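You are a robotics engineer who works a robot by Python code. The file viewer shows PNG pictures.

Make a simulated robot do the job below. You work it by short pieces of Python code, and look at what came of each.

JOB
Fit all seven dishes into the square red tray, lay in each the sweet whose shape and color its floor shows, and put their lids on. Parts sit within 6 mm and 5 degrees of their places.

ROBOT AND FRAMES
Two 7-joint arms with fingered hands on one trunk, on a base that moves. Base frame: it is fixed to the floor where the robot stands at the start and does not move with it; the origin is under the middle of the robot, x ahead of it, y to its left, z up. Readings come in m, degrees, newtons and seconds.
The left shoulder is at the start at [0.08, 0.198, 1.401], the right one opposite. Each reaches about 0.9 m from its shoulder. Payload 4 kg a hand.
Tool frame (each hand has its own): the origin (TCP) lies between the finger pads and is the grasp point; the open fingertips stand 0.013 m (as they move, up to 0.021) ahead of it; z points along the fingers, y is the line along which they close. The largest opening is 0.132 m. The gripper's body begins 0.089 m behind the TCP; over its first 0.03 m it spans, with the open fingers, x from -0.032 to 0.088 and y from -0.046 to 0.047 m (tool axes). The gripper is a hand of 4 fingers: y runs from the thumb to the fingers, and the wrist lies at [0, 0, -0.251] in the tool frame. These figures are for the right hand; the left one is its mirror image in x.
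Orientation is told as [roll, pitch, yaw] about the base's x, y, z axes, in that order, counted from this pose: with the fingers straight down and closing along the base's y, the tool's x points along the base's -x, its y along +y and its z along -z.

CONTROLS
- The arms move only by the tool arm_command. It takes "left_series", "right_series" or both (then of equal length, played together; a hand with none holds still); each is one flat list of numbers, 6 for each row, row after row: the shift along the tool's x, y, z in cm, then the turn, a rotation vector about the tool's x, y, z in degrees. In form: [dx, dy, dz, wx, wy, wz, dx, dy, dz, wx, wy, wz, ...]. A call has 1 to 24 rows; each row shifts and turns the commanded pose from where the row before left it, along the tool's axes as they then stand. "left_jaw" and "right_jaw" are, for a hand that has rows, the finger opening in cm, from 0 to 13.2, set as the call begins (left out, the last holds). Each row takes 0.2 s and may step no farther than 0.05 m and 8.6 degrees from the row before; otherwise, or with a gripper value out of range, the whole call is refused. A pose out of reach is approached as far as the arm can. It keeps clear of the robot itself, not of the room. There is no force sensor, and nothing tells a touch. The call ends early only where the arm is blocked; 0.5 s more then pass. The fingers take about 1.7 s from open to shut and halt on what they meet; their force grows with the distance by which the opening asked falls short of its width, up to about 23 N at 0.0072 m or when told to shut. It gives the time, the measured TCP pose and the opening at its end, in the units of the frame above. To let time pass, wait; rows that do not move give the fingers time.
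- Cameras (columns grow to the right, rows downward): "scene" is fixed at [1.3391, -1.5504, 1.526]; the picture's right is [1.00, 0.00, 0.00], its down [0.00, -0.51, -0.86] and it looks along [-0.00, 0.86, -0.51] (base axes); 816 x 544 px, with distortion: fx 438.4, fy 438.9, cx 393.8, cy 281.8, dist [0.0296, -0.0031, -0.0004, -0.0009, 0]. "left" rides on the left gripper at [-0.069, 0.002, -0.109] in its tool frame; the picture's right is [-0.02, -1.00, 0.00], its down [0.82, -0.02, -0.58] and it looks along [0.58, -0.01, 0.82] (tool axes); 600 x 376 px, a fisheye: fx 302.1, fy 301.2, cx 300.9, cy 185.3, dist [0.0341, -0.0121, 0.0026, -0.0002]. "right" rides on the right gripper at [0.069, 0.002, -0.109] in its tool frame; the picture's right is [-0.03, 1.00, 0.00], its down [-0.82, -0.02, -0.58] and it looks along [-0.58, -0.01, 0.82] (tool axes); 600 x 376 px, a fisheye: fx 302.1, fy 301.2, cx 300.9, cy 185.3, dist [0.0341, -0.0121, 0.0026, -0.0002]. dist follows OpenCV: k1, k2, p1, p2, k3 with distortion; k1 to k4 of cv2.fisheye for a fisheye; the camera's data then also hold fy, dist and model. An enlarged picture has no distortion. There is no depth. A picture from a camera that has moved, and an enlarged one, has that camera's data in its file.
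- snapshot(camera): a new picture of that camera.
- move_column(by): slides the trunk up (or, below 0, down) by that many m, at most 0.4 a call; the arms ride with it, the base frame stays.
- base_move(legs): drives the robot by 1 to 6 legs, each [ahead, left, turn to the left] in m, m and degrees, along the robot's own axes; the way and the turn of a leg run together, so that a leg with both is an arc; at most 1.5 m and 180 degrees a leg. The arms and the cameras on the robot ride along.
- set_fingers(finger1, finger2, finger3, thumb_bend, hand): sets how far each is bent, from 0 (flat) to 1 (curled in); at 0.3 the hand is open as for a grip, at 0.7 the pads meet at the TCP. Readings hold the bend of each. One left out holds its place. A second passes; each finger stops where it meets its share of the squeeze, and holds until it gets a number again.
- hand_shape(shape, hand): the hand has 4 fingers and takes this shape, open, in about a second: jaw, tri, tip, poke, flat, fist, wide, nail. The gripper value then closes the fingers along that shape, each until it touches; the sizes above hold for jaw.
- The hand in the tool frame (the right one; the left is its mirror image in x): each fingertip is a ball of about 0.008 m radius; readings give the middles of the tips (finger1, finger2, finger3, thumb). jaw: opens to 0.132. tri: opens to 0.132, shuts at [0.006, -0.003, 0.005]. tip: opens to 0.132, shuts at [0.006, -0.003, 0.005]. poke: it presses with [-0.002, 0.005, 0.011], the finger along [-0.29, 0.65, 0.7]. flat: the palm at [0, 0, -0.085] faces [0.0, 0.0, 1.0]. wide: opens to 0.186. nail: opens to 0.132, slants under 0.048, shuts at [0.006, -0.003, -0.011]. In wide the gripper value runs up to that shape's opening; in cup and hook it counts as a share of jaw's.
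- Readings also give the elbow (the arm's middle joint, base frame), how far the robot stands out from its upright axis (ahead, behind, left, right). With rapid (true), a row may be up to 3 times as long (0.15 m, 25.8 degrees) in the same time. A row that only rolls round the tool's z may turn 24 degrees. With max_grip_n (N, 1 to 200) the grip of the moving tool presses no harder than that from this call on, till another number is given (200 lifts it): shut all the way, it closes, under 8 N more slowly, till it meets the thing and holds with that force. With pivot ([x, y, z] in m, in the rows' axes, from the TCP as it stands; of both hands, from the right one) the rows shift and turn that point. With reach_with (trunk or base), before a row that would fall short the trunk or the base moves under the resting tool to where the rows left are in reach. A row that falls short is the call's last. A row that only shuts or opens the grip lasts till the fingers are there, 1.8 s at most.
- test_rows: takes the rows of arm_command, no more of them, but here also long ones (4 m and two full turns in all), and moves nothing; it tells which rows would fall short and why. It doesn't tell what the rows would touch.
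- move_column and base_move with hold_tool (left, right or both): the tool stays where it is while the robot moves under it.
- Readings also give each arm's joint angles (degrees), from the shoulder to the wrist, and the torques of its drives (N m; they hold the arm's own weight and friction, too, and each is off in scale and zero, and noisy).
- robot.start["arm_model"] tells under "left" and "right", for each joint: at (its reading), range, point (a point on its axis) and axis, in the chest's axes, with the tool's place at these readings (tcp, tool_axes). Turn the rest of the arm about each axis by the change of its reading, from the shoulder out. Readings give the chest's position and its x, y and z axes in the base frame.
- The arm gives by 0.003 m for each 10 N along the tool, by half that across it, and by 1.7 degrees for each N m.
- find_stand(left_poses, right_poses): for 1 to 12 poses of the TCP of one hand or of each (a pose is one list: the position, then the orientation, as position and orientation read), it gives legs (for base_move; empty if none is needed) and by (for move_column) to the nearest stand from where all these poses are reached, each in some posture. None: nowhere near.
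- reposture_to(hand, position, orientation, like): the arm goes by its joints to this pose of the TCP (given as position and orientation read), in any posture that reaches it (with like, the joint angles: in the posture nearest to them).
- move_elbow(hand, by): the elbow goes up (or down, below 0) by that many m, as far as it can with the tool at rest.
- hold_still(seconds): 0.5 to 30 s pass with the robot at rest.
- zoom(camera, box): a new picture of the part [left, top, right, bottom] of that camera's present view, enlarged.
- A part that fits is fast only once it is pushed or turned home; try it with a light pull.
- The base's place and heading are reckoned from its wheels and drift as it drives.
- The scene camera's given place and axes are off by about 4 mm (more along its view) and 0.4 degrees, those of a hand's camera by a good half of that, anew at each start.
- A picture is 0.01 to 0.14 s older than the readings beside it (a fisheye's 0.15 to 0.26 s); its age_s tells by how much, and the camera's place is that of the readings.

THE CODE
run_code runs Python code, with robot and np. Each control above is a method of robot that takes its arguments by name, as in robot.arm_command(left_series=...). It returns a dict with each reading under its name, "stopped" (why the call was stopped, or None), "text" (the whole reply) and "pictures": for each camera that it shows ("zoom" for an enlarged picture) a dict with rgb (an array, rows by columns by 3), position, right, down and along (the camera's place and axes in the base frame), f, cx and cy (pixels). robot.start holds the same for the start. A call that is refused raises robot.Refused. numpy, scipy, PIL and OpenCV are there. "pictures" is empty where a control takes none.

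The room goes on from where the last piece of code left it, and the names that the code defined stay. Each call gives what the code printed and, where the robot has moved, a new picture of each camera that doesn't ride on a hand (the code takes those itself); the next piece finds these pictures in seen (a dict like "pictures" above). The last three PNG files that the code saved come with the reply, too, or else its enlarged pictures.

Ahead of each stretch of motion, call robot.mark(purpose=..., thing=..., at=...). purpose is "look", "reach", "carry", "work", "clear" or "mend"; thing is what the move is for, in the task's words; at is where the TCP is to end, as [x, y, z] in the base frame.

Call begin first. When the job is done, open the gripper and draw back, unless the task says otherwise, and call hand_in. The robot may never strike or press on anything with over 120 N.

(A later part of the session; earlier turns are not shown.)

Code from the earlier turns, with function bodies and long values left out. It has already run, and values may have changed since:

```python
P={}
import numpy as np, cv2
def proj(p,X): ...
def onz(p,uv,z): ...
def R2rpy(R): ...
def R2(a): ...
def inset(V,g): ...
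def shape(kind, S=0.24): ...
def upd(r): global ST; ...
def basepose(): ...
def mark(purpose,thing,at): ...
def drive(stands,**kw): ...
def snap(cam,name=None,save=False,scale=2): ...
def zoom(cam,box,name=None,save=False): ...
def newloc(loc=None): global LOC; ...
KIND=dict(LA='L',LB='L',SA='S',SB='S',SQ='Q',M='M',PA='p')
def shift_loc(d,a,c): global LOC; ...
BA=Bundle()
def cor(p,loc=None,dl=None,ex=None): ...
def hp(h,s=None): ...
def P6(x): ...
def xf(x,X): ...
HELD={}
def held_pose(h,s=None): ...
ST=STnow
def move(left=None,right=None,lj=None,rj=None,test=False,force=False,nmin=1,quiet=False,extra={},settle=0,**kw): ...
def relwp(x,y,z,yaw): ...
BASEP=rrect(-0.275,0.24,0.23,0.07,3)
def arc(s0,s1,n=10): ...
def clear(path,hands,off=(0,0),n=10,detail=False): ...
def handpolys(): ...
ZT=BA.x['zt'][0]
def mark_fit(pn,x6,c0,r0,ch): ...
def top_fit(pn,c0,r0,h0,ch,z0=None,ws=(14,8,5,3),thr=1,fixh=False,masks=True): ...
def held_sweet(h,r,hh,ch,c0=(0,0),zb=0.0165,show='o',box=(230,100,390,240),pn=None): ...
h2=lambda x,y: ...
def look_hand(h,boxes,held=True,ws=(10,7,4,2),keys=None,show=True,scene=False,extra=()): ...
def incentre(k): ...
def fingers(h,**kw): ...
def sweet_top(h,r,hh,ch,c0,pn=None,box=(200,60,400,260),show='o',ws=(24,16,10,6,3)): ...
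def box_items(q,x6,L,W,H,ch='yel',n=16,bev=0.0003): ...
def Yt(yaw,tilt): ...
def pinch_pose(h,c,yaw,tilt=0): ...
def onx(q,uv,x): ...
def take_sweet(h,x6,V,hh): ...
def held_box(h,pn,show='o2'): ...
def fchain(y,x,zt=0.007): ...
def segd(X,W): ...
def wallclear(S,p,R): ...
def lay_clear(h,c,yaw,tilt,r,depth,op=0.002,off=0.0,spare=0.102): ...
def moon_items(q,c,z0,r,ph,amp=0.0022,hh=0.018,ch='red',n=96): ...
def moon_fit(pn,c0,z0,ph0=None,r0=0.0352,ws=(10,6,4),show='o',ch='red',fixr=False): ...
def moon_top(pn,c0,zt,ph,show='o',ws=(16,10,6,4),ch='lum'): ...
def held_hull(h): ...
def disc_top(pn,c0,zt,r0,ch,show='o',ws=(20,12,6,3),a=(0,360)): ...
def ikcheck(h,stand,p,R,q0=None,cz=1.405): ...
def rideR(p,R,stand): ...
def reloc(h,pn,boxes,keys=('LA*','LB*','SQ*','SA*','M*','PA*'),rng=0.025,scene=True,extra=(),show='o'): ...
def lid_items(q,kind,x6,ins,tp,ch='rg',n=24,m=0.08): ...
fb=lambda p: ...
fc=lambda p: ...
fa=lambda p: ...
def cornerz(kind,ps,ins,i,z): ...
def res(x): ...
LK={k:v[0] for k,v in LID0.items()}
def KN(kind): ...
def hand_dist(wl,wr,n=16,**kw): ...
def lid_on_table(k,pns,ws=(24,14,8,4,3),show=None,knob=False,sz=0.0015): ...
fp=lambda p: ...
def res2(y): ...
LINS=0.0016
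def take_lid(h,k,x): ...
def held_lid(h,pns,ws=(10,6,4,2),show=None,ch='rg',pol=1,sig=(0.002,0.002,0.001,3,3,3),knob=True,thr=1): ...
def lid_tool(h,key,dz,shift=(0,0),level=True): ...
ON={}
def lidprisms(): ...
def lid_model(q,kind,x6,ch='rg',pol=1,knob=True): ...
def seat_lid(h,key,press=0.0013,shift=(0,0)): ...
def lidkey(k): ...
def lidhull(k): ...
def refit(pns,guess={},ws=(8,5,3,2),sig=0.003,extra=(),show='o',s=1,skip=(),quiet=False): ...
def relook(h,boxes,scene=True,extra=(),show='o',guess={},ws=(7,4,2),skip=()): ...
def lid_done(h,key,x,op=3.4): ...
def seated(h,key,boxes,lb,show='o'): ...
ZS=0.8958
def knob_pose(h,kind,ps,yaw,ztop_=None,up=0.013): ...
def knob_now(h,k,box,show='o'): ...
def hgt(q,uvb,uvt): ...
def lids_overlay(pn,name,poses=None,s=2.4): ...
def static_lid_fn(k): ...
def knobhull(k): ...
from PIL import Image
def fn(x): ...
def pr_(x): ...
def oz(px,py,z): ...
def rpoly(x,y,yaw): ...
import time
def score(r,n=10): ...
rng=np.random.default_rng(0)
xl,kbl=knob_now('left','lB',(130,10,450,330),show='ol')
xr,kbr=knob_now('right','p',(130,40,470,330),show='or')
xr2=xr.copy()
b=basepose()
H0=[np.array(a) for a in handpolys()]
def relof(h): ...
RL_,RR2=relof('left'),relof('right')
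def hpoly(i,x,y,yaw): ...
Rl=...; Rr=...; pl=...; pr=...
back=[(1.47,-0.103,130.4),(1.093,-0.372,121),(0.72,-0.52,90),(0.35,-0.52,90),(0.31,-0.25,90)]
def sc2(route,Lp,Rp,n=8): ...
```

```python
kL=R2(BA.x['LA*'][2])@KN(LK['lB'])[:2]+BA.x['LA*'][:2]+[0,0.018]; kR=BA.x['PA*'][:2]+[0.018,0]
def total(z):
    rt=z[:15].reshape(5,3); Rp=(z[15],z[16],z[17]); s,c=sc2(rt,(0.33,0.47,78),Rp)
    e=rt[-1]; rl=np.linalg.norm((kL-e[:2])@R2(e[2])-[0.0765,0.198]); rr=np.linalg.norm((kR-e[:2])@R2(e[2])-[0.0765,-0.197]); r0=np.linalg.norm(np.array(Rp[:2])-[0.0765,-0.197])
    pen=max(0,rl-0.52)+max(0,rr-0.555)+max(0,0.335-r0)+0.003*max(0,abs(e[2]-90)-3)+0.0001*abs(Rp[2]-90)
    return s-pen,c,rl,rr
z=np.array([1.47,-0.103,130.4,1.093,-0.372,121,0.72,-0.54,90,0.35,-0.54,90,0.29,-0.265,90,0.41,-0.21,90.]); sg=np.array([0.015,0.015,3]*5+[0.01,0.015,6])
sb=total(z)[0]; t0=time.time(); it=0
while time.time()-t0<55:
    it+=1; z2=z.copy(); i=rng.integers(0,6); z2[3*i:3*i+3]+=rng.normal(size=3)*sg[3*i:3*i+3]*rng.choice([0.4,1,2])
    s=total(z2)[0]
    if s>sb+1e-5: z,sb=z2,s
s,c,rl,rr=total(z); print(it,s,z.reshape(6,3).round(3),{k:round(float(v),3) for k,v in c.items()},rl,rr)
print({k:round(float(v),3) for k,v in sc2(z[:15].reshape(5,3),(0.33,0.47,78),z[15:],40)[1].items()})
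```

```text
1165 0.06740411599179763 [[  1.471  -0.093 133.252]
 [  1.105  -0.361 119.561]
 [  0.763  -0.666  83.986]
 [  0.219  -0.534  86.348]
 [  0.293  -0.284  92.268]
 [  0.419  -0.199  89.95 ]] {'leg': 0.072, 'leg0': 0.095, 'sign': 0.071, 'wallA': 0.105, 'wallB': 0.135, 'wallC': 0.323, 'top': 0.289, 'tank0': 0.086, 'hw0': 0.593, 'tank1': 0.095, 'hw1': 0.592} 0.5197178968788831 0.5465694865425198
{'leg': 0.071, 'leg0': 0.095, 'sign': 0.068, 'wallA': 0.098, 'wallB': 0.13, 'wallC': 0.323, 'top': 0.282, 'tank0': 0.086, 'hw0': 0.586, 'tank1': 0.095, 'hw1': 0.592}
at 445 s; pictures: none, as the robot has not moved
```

```python
print({k:v for k,v in ST.items() if 'out' in k or 'extent' in k or 'stand' in k}); print(np.array(BASEP).min(0),np.array(BASEP).max(0))
for w3,w4 in [((0.76,-0.63,86),(0.28,-0.54,90)),((0.76,-0.61,88),(0.30,-0.55,90)),((0.76,-0.63,86),(0.30,-0.50,90))]:
    rt=[(1.471,-0.095,133),(1.105,-0.361,119.6),w3,w4,(0.29,-0.28,92)]
    print(w3,w4,{k:round(float(v),3) for k,v in sc2(rt,(0.33,0.47,78),(0.42,-0.2,90),40)[1].items()})
pl,Rl=hp('left'); pr,Rr=hp('right')
pkl,ykl=relwp(0.33,0.47,0.975,78); pkr,ykr=relwp(0.42,-0.20,0.975,91)
wl=[(pl+[0.008,-0.012,0.03],Rl,0.1),(pkl,ykl,0.14)]; wr=[(pr+[0.004,-0.012,0.03],Rr,0.1),(pkr,ykr,0.12)]
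print(pkl,pkr); move(left=wl,right=wr,test=True)
```

```text
{'stands out': [0.553, 0.275, 0.3, 0.475], "left joints allow a turn about the tool's z of": [120.0, -240.0], "right joints allow a turn about the tool's z of": [250.0, -110.0]}
[-0.275 -0.23 ] [0.24 0.23]
(0.76, -0.63, 86) (0.28, -0.54, 90) {'leg': 0.072, 'leg0': 0.09, 'sign': 0.068, 'wallA': 0.126, 'wallB': 0.132, 'wallC': 0.323, 'top': 0.282, 'tank0': 0.085, 'hw0': 0.594, 'tank1': 0.072, 'hw1': 0.638}
(0.76, -0.61, 88) (0.3, -0.55, 90) {'leg': 0.072, 'leg0': 0.09, 'sign': 0.068, 'wallA': 0.145, 'wallB': 0.125, 'wallC': 0.323, 'top': 0.282, 'tank0': 0.085, 'hw0': 0.593, 'tank1': 0.073, 'hw1': 0.667}
(0.76, -0.63, 86) (0.3, -0.5, 90) {'leg': 0.072, 'leg0': 0.09, 'sign': 0.068, 'wallA': 0.126, 'wallB': 0.172, 'wallC': 0.323, 'top': 0.282, 'tank0': 0.085, 'hw0': 0.594, 'tank1': 0.041, 'hw1': 0.638}
[1.1126 0.1583 0.975 ] [1.0378 0.8302 0.975 ]
14 rows: in reach
at 445 s; pictures: scene
```

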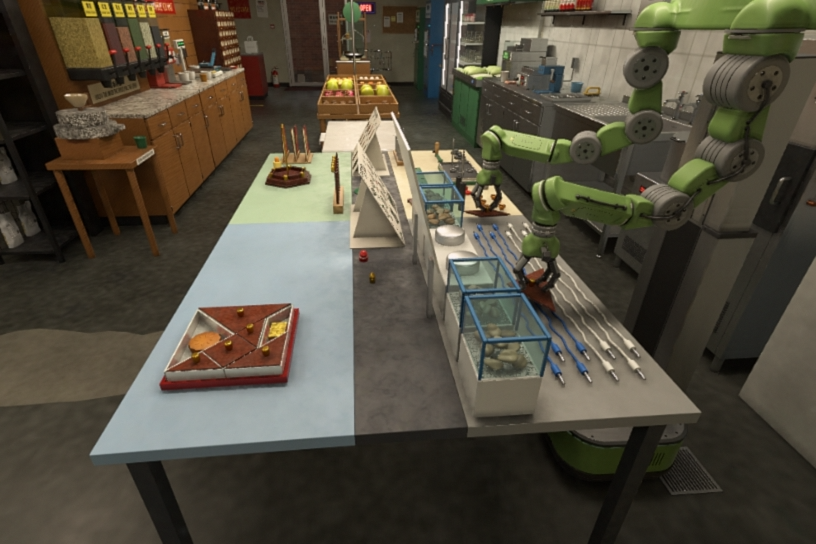

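```python
mark('carry','lids of the large triangle and the parallelogram dish',pkl)
move(left=wl,right=wr,settle=1)
rt=[(1.471,-0.095,133),(1.105,-0.361,119.6),(0.76,-0.62,87),(0.29,-0.55,90),(0.29,-0.28,92)]
print({k:round(float(v),3) for k,v in clear([basepose()]+rt,handpolys(),(0,0),40,True).items()})
print(ST['left_fingertips'],ST['right_fingertips'],ST['stands out'],ST.get('left_elbow'),ST.get('right_elbow'))
zoom('left',(130,10,450,330),'hl'); zoom('right',(130,40,470,330),'hr')
x1,i1=held_lid('left',['hl'],ws=(6,4,2),thr=0.7,show='ol',sig=(0.001,0.001,0.0005,3,3,3))
x2,i2=held_lid('right',['hr'],ws=(6,4,2),thr=0.7,show='or',sig=(0.001,0.001,0.0005,3,3,3))
```

```text
left [1.1135 0.1577 0.9753] [   0.    -0.4 -103.4] gap 0.0407 q [49.0, -25.8, 68.1, 68.4, 124.1, 142.9, -117.1]
right [1.0362 0.8299 0.9767] [ -0.1  -0.3 -90.3] gap 0.0414 q [0.0, -38.2, 78.5, 68.4, 127.2, 138.5, -53.9]
base [   1.453    0.621 -181.299] chest z 1.4039 t 448.6 stopped None
{'leg': 0.072, 'leg0': 0.09, 'sign': 0.068, 'wallA': 0.135, 'wallB': 0.124, 'wallC': 0.323, 'top': 0.282, 'tank0': 0.086, 'hw0': 0.593, 'tank1': 0.075, 'hw1': 0.654}
[[-0.0174, 0.0279, 0.0046], [0.0182, 0.0142, 0.0062], [0.018, -0.0131, 0.0066], [-0.0174, -0.0269, 0.0053]] [[0.0183, 0.028, 0.0052], [-0.0186, 0.0135, 0.0051], [-0.0184, -0.0137, 0.0066], [0.0179, -0.0277, 0.0045]] [0.488, 0.275, 0.563, 0.297] [2.0941, -0.4611, 1.1539] [2.0431, -0.0185, 1.1694]
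  fit: 69/110 pts, inl 65, med 0.15px
left lid at [ 1.1276  0.1738  0.9571  1.3978  0.4081 76.2479] knob in tool [0.0185 0.     0.0189] moved [-0.0002 -0.0002 -0.0004  0.618  -0.3133  0.0804]
  fit: 53/140 pts, inl 52, med 0.23px
right lid at [  1.0367   0.8125   0.9579   0.7289   0.757  179.5245] knob in tool [-0.0172  0.0001  0.0189] moved [-0.0002 -0.0002 -0.0004  0.0248 -0.2284 -0.1489]
at 449 s; pictures: scene, ol.png, or.png
```

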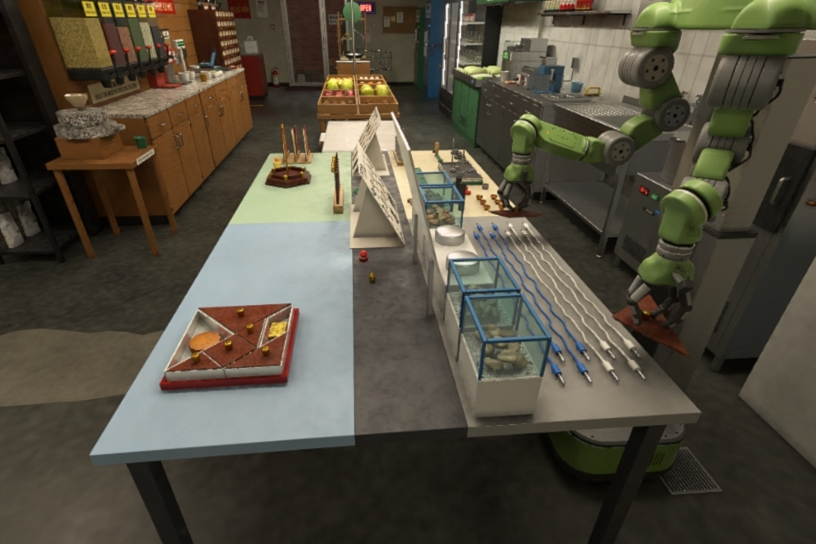

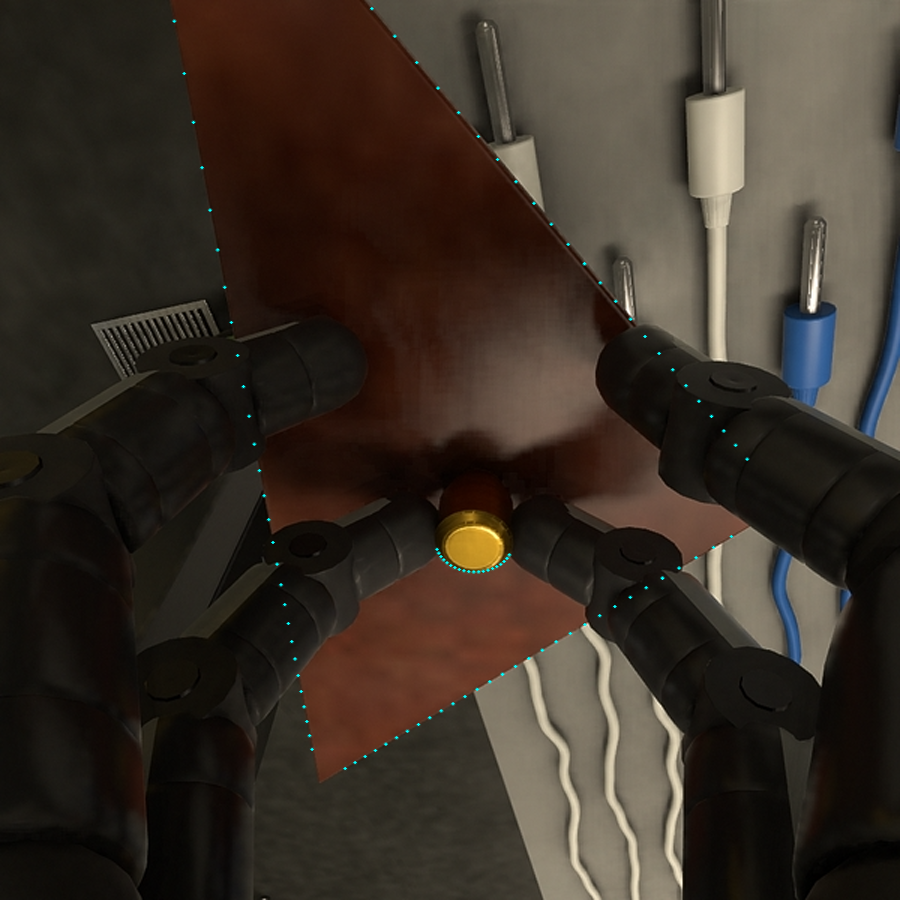

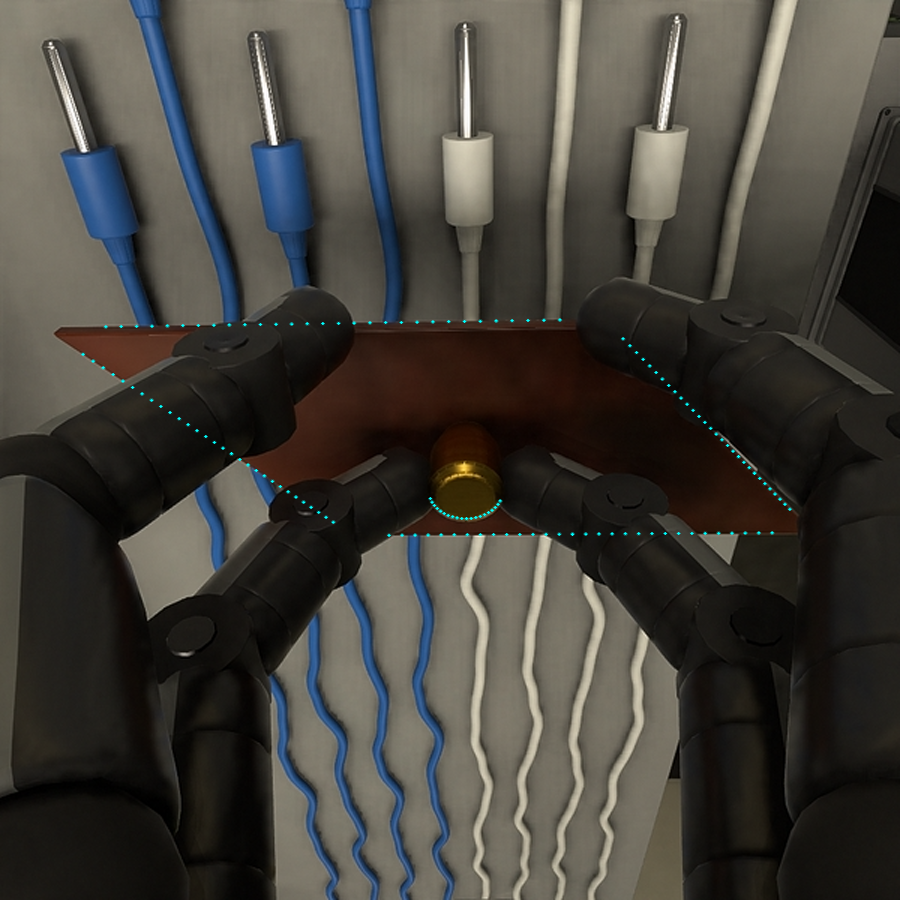

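```python
upd(robot.hold_still(seconds=4))
zoom('left',(130,10,450,330),'hl2')
import cv2
def flow(a,b_,c,r=22):
    A_=cv2.cvtColor(P[a]['rgb'],cv2.COLOR_RGB2GRAY).astype(np.float32); B_=cv2.cvtColor(P[b_]['rgb'],cv2.COLOR_RGB2GRAY).astype(np.float32)
    x,y=c; T_=A_[y-r:y+r,x-r:x+r]; W=np.eye(2,3,dtype=np.float32); W[:,2]=[x-r,y-r]
    _,W=cv2.findTransformECC(T_,B_,W,cv2.MOTION_TRANSLATION,(3,100,1e-6),None,3); return (W[:,2]-[x-r,y-r]).round(2)
print(P['hl']['rgb'].shape)
for c in [(316,362),(216,515)]: print(c,flow('hl','hl2',c))
x1,i1=held_lid('left',['hl2'],ws=(6,4,2),thr=0.7,sig=(0.001,0.001,0.0005,3,3,3))
```

```text
(600, 600, 3)
(316, 362) [ 0.02 -0.01]
(216, 515) [0.01 0.31]
  fit: 69/110 pts, inl 67, med 0.15px
left lid at [ 1.1276  0.1738  0.957   1.4542  0.3245 76.2747] knob in tool [0.0185 0.     0.0189] moved [ 0.      0.     -0.      0.065  -0.0883  0.0248]
at 453 s; pictures: scene, 915_zoom.png
```

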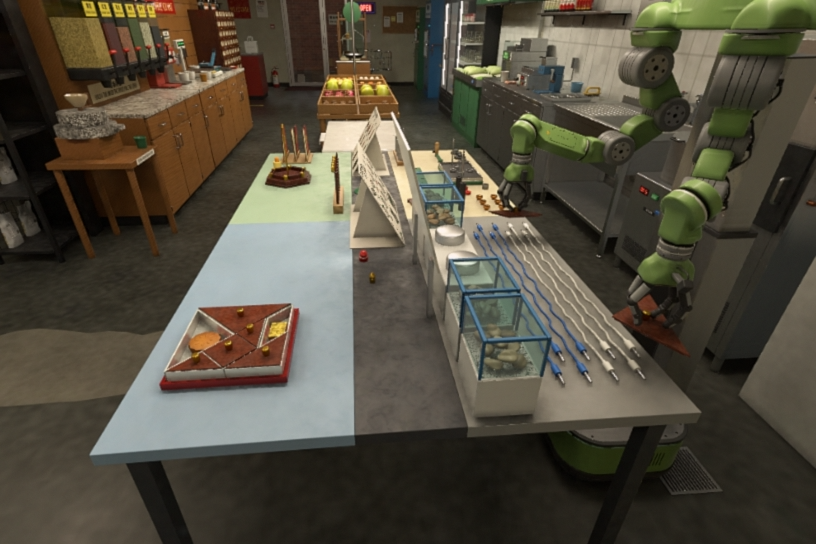

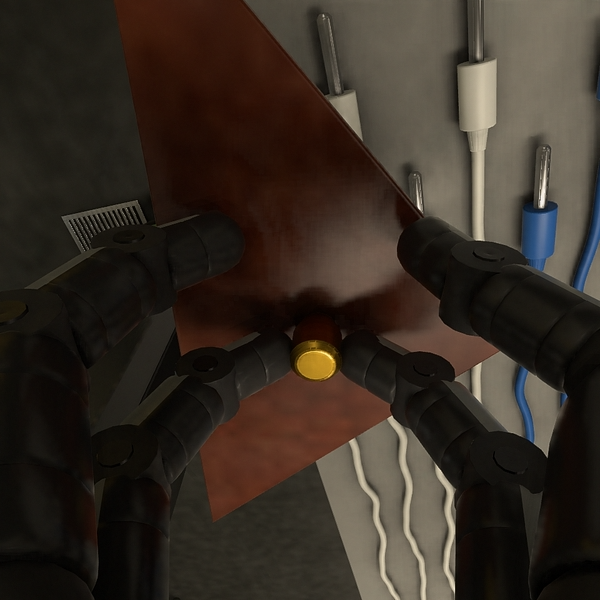

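```python
mark('carry','lids of the large triangle and the parallelogram dish',[0.475,0.147,0.975])
drive(rt)
newloc()
upd(robot.hold_still(seconds=0.5))
snap('left','l0'); snap('right','r0')
print(ST['left_fingertips'],ST['right_fingertips'])
Image.fromarray(np.vstack([P['l0']['rgb'],P['r0']['rgb']])).resize((1200,1504)).save('lr.png')
```

```text
legs [[-0.3174, 0.6633, -45.7], [0.0023, 0.4535, -13.4], [-0.175, 0.4007, -32.6], [0.0577, 0.4717, 3.0], [0.27, -0.0047, 2.0]]
left [-0.23    0.0051  0.9747] [  0.1  -0.2 170.8] gap 0.0407 q [47.8, -25.3, 67.9, 68.2, 123.6, 143.0, -116.1]
right [0.4343 0.1314 0.9777] [  -0.1   -0.2 -176.1] gap 0.0414 q [0.7, -36.6, 78.0, 66.9, 127.5, 138.3, -54.4]
base [ 0.257 -0.299 92.901] chest z 1.403 t 466.8 stopped None
[[-0.0174, 0.0279, 0.0046], [0.0182, 0.0142, 0.0062], [0.018, -0.0131, 0.0066], [-0.0174, -0.0269, 0.0053]] [[0.0183, 0.028, 0.0052], [-0.0186, 0.0135, 0.0051], [-0.0184, -0.0137, 0.0066], [0.0179, -0.0277, 0.0045]]
at 467 s; pictures: scene, lr.png
```

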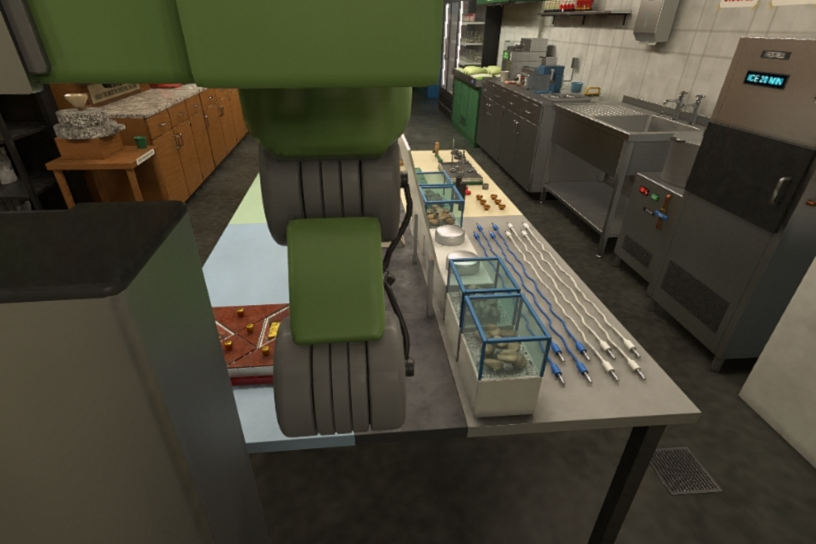

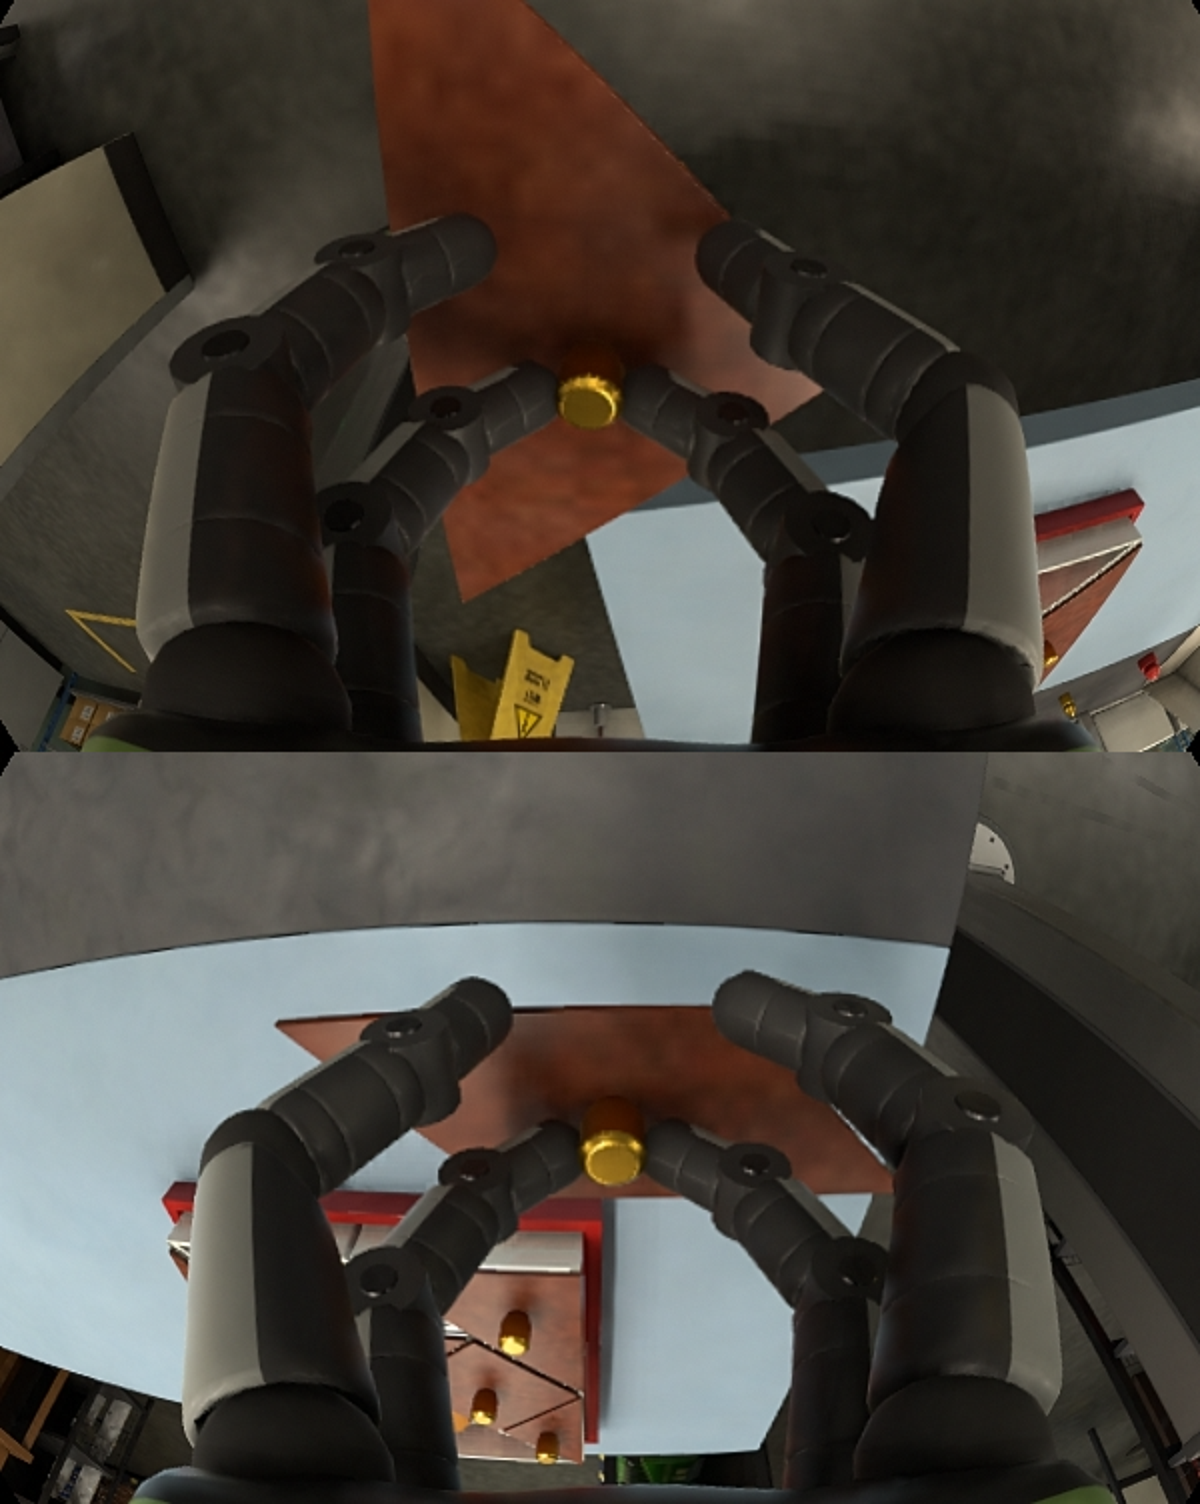

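```python
qr=cor(P['r0']); ql=cor(P['l0'])
def knobxy(key): x=ON[key]; return R2(x[5])@KN(KIND[key])[:2]+x[:2]
m_=onz(qr,np.array([[515,1344-752],[484,1416-752],[548,1456-752]])/2.0-0.25,ZS+0.02)[:,:2]
t_=np.array([knobxy(k) for k in ('M*','SQ*','SA*')]); print(np.c_[m_,t_,m_-t_].round(4))
dm=BA.x['M*']; Vm=np.array([R2(dm[2])@v+dm[:2] for v in inset(shape(KIND['M*']),LINS)]); print(Vm.round(4))
print(onz(qr,np.array([[583,1273-752],[584,1462-752],[169,1241-752]])/2.0-0.25,ZS-0.002)[:,:2].round(4))
print(onz(ql,np.array([[1141,541]])/2.0-0.25,ZS-0.003)[:,:2].round(4), onz(ql,np.array([[587,538]])/2.0-0.25,ZT)[:,:2].round(4))
```

```text
[[ 0.2469  0.17    0.2828  0.1995 -0.0359 -0.0295]
 [ 0.1632  0.1947  0.1974  0.2255 -0.0342 -0.0308]
 [ 0.1064  0.1575  0.1378  0.1899 -0.0314 -0.0324]]
[[0.3169 0.2804]
 [0.2021 0.1661]
 [0.3167 0.1659]]
[[0.2786 0.1373]
 [0.045  0.1327]
 [0.2754 0.3735]]
[[0.0371 0.3685]] [[-0.0162 -0.0308]]
at 467 s; pictures: none, as the robot has not moved
```

```python
shift_loc(np.array([-0.0362,-0.0305]),1.0,np.array([0.2,0.22]))
qr=cor(P['r0']); m_=onz(qr,np.array([[515,1344-752],[484,1416-752],[548,1456-752]])/2.0-0.25,ZS+0.02)[:,:2]; print((m_-t_).round(4))
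n=relook('right',[(190,200,360,370),(60,180,220,320)],scene=False,show='o',ws=(9,6,4,2))
print(basepose())
```

```text
[[-0.0001 -0.0004]
 [ 0.0021 -0.0003]
 [ 0.0042 -0.0009]]
pts 146 inl 120 med 0.37
dishes {'L1': ([-1.2, 0.2], 0.2), 'P': ([1.3, 1.0], 0.4)} lids {'L2': ([-1.4, -0.7], 0.1), 'S1': ([0.7, 0.3], -0.2), 'Q': ([0.4, 0.5], -0.1), 'S2': ([0.5, 0.1], 0.2), 'M': ([0.7, -1.7], 0.2)}
right [0.4727 0.1545 0.9771] [  -0.08   -0.24 -177.6 ]
[ 0.2841 -0.2699 91.3599]
at 467 s; pictures: o.png
```

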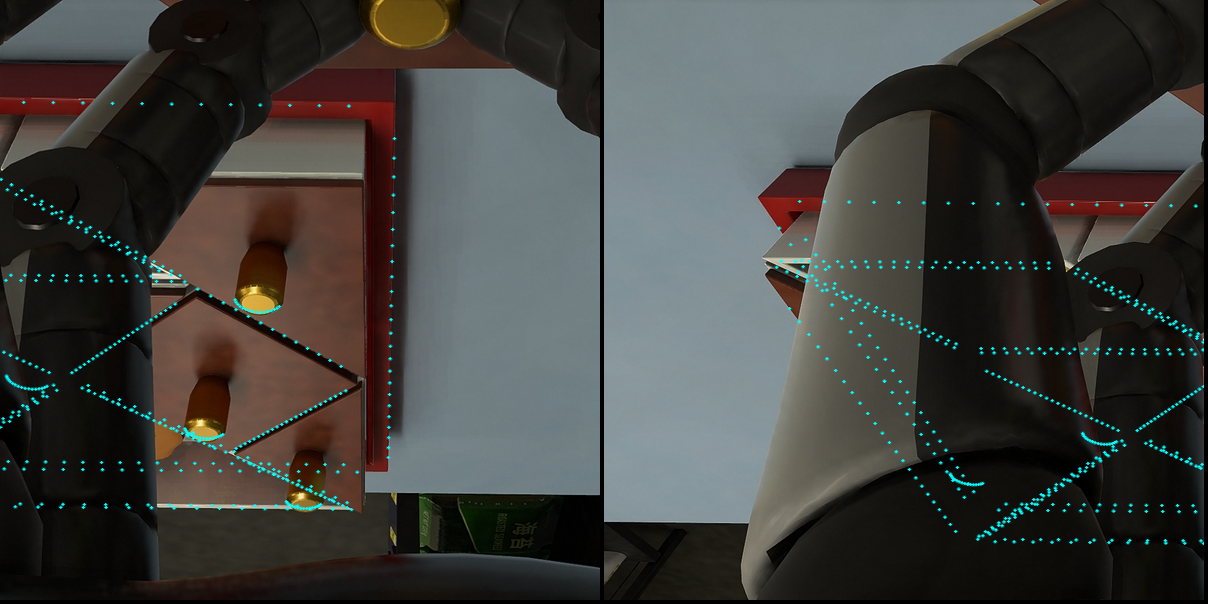

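```python
HELD['right']['ang']=held_pose('right')[5]; print(held_pose('right').round(4))
p,R=lid_tool('right','PA*',0.018,level=False); print(p,R2rpy(R))
wr=[(np.r_[p[:2]+[0.004,-0.004],0.964],R,0.14),(p,R,0.06)]
move(right=wr,test=True)
mark('carry','lid of the parallelogram dish',p)
move(right=wr,settle=2)
n=relook('right',[(0,100,300,376),(150,150,450,376),(300,100,600,376)],scene=False,show='o1',skip=['PA*'])
zoom('right',(130,40,470,330),'lchk')
x,it=held_lid('right',['lchk'],ws=(5,3,2),thr=0.7,show='o',sig=(0.001,0.001,0.0004,2,2,2))
print(ST['right_fingertips'],BA.x['PA*'])
```

```text
[ 0.4555  0.1537  0.9583  0.6309  0.8016 92.1702]
[0.3054 0.3166 0.9327] [   0.        0.     -179.3271]
13 rows: in reach
right [0.3069 0.3171 0.9323] [  -0.2     0.1  -179.24] gap 0.0414 q [-17.4, 21.0, 37.3, 37.7, 140.3, 117.8, -21.8]
base [ 0.284 -0.27  91.36 ] chest z 1.4042 t 471.4 stopped None
pts 406 inl 356 med 0.24
dishes {'L1': ([-0.5, 0.2], 0.1)} lids {'L2': ([-1.9, -0.9], 0.1), 'S1': ([0.7, 0.3], -0.2), 'Q': ([0.2, 0.7], -0.1), 'S2': ([-0.3, -0.2], 0.1), 'M': ([0.7, -1.7], 0.2)}
right [0.3041 0.3174 0.932 ] [  -0.17   -0.   -179.18]
  fit: 47/140 pts, inl 47, med 0.21px
right lid at [ 0.286   0.3169  0.9129  1.8877  1.7747 91.0649] knob in tool [-0.0181  0.0003  0.0191] moved [-0.0009 -0.0002 -0.0001  1.4914  1.0609  0.471 ]
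[[0.0183, 0.028, 0.0052], [-0.0186, 0.0135, 0.0051], [-0.0184, -0.0137, 0.0066], [0.0179, -0.0277, 0.0045]] [  0.2882   0.3163 -89.5582]
at 471 s; pictures: scene, o1.png, o.png
```

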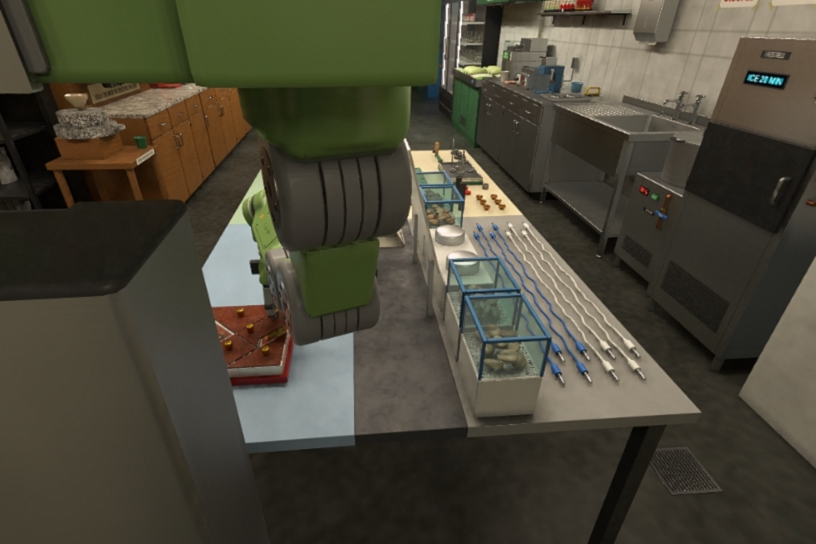

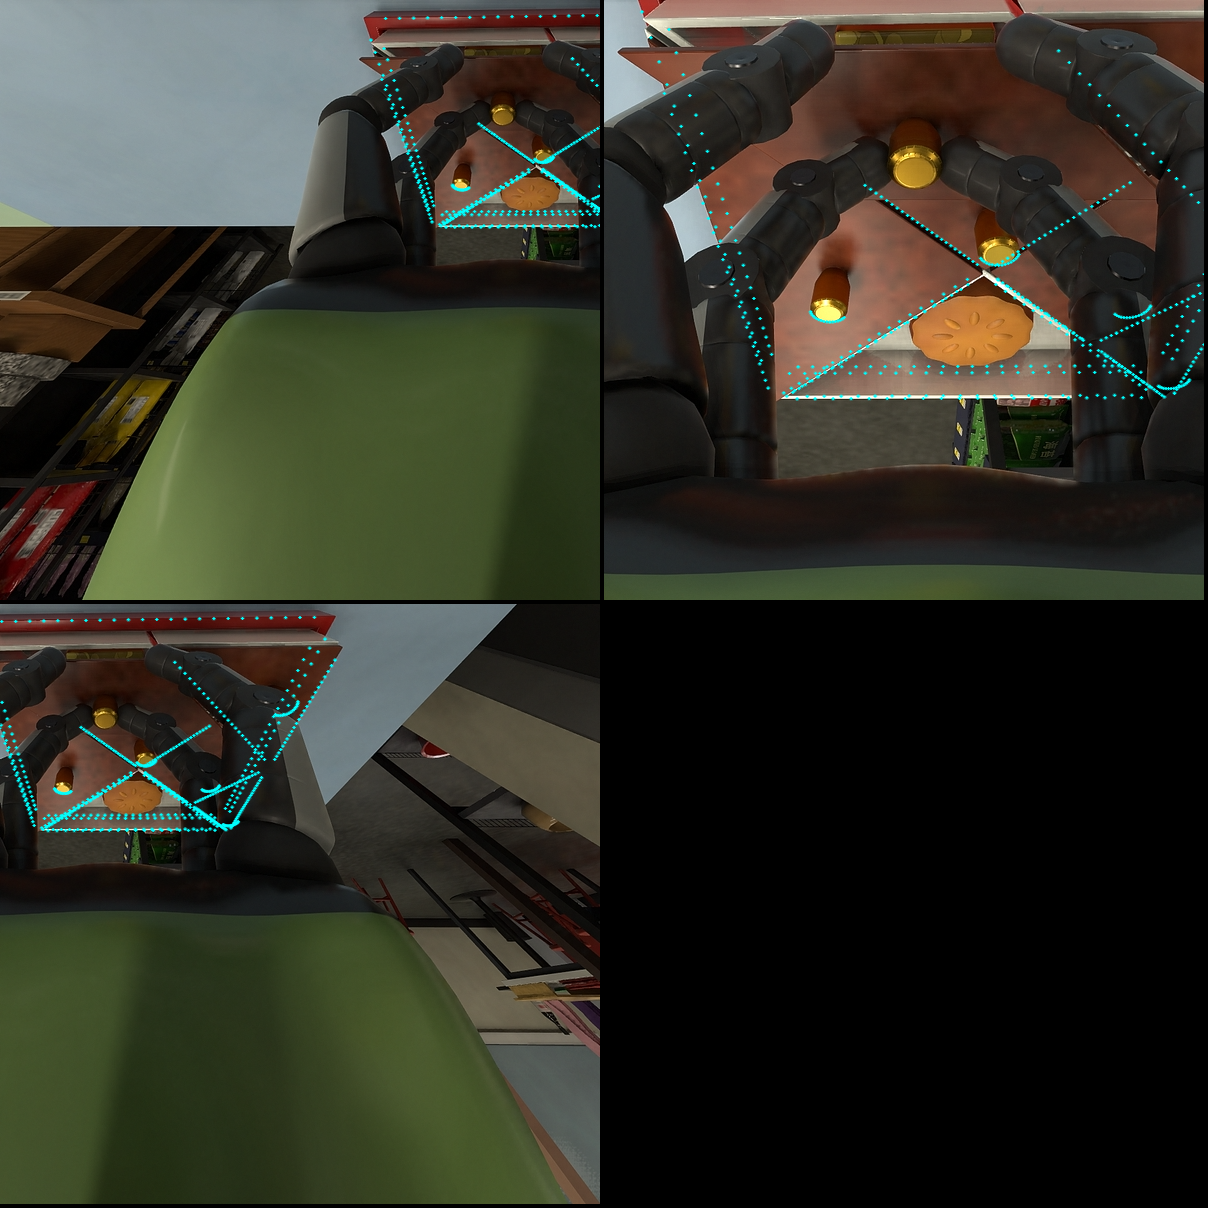

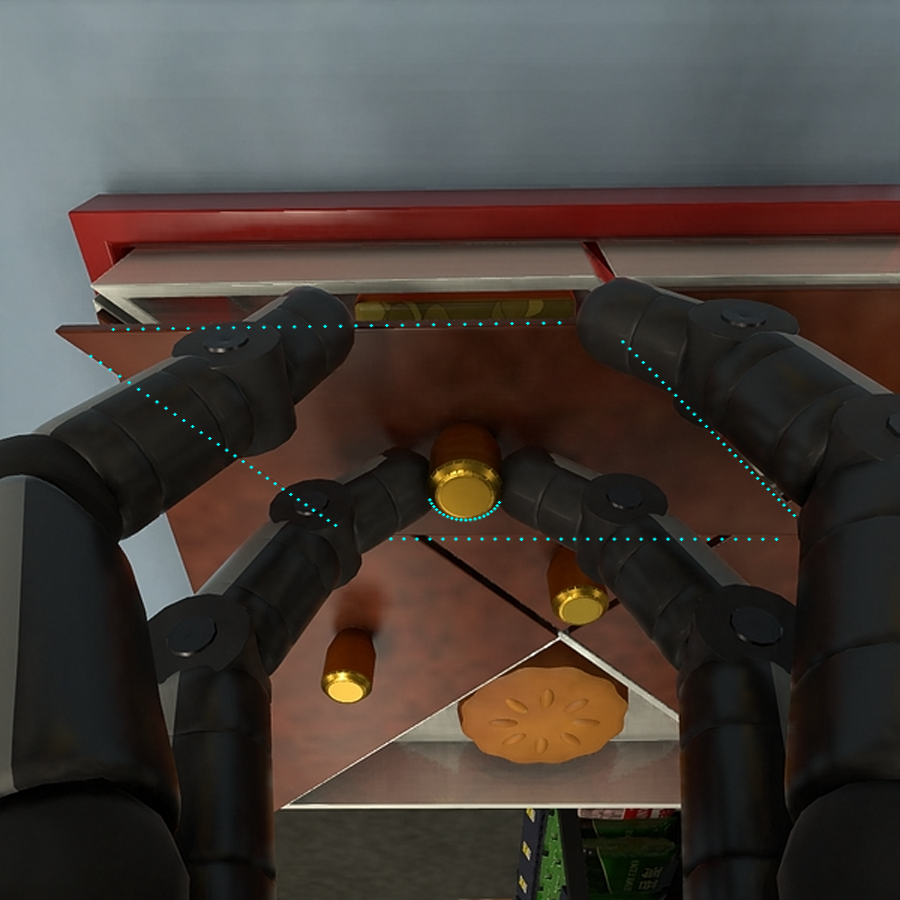

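```python
q=BA.pic(P['hr']); tp0,tR0=q['toolT']; Vl=inset(shape(LK['p']),LINS)
def seg(x,i,z,a0,a1,n=30):
    a,b_=np.r_[Vl[i],z],np.r_[Vl[(i+1)%4],z]; s=np.linspace(a0,a1,n)[:,None]; return np.array([xf(x,v) for v in a+s*(b_-a)])
for i in range(4): print(i,(proj(q,seg(x2,i,0,0,1,2))*1.5).round(0).tolist())
print(flow('hr','lchk',(310,328),18),flow('hr','lchk',(45,222),14))
```

```text
0 [[606.0, 326.0], [54.0, 334.0]]
1 [[54.0, 334.0], [352.0, 535.0]]
2 [[352.0, 535.0], [809.0, 532.0]]
3 [[809.0, 532.0], [606.0, 326.0]]
[-4.49  1.56] [ 1.09 -1.53]
at 471 s; pictures: none, as the robot has not moved
```

```python
pp,RR_=P6(x2); HELD['right']['rel']=(tR0.T@(pp-tp0),tR0.T@RR_)
n=relook('right',[(130,50,290,190),(250,50,400,190),(370,50,560,230),(225,195,395,335)],scene=False,show='o1',ws=(9,6,4,2))
print(held_pose('right').round(4),BA.x['PA*'])
```

```text
pts 210 inl 180 med 0.33
dishes {'L1': ([-0.5, 0.4], 0.0), 'P': ([1.6, 0.6], 0.3)} lids {'L2': ([-1.9, -1.0], 0.0), 'S1': ([0.7, 0.3], -0.2), 'Q': ([-0.1, 0.9], -0.0), 'S2': ([-0.6, -0.3], 0.0), 'M': ([0.7, -1.9], 0.1)}
right [0.3038 0.3173 0.932 ] [  -0.2     0.04 -179.23]
[ 0.2866  0.317   0.9131  0.3573  0.6785 90.5388] [  0.2886   0.316  -89.6499]
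at 471 s; pictures: o1.png
```

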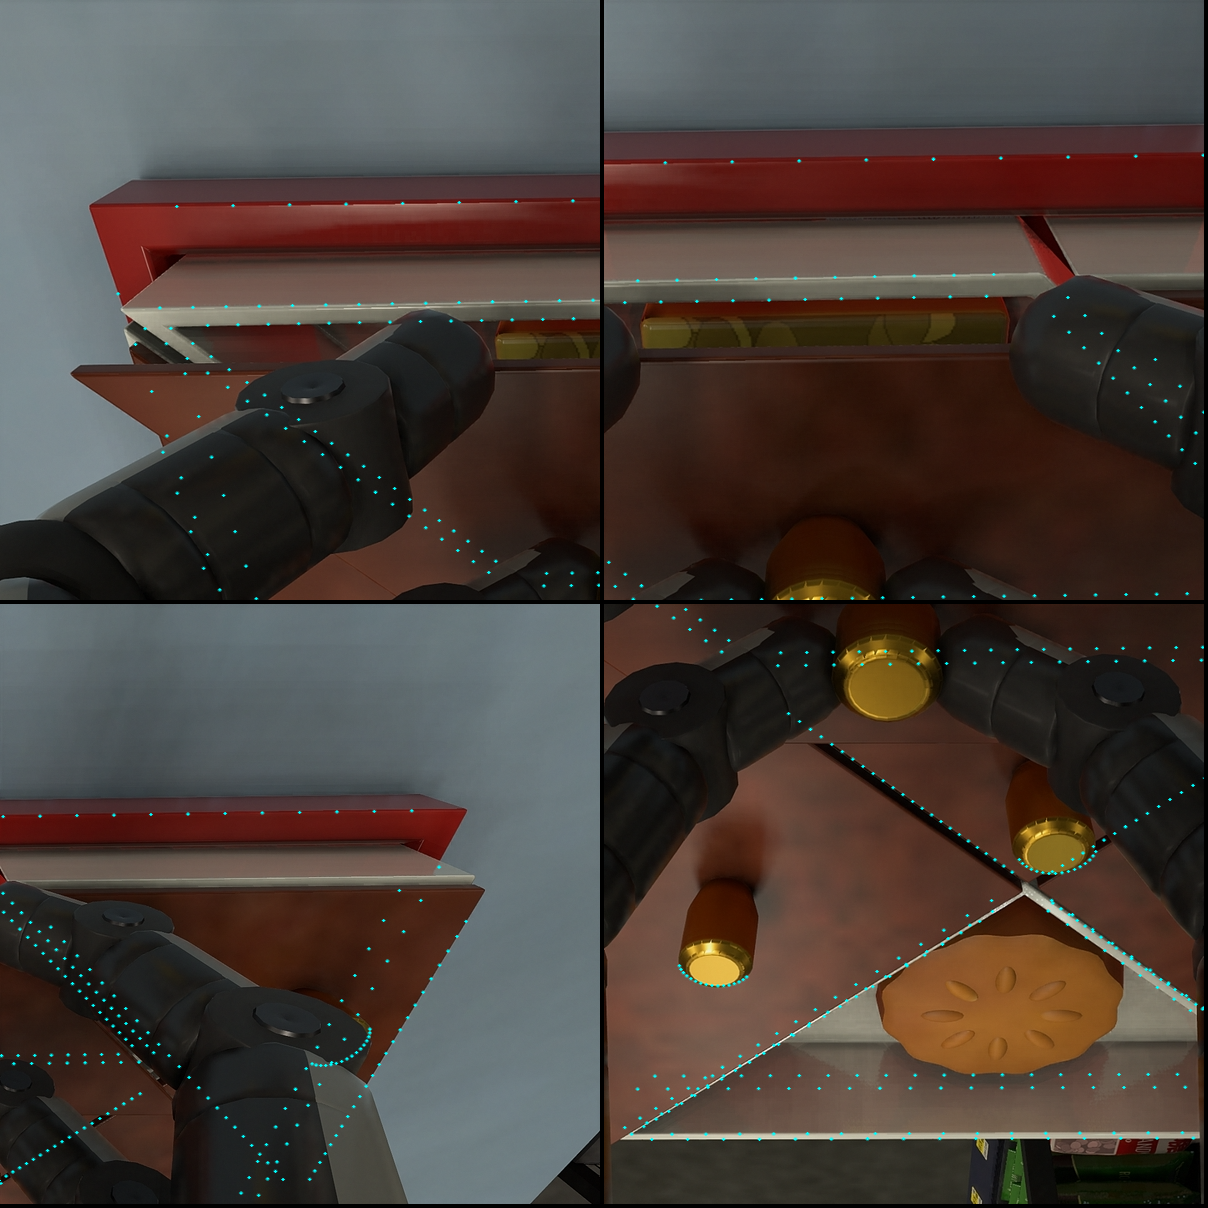

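```python
seat_lid('right','PA*',shift=(-0.0002,0.0001))
upd(robot.hold_still(seconds=0.5))
n=relook('right',[(130,60,290,200),(250,60,400,200),(370,60,570,240),(215,205,405,350)],scene=False,show='o1',ws=(6,4,2),skip=['PA*'])
print(held_pose('right').round(4),BA.x['PA*'])
zoom('right',(130,40,470,330),'lchk'); Image.fromarray(P['lchk']['rgb']).resize((1200,1200),Image.BICUBIC).save('o.png')
zoom('scene',(215,295,305,390),'s2'); Image.fromarray(P['s2']['rgb']).resize((1224,816),Image.BICUBIC).save('s2.png')
```

```text
down 0.0185
right [0.3058 0.3148 0.9145] [  -0.7    0.2 -179.6] gap 0.0414 q [-17.5, 20.7, 34.9, 38.4, 141.9, 114.1, -19.4]
base [ 0.281 -0.27  91.303] chest z 1.4043 t 472.9 stopped None
pts 138 inl 111 med 0.36
dishes {'L1': ([-0.4, 0.3], -0.1)} lids {'L2': ([-1.9, -0.8], -0.2), 'S1': ([0.7, 0.3], -0.2), 'Q': ([-0.1, 0.9], -0.0), 'S2': ([-0.4, -0.5], -0.1), 'M': ([0.8, -2.1], 0.1)}
right [0.3061 0.3155 0.9138] [  -0.74    0.24 -179.58]
[ 0.289   0.3156  0.8948  0.1524  0.1435 90.1869] [  0.2886   0.316  -89.6499]
at 473 s; pictures: scene, o1.png, o.png, s2.png
```

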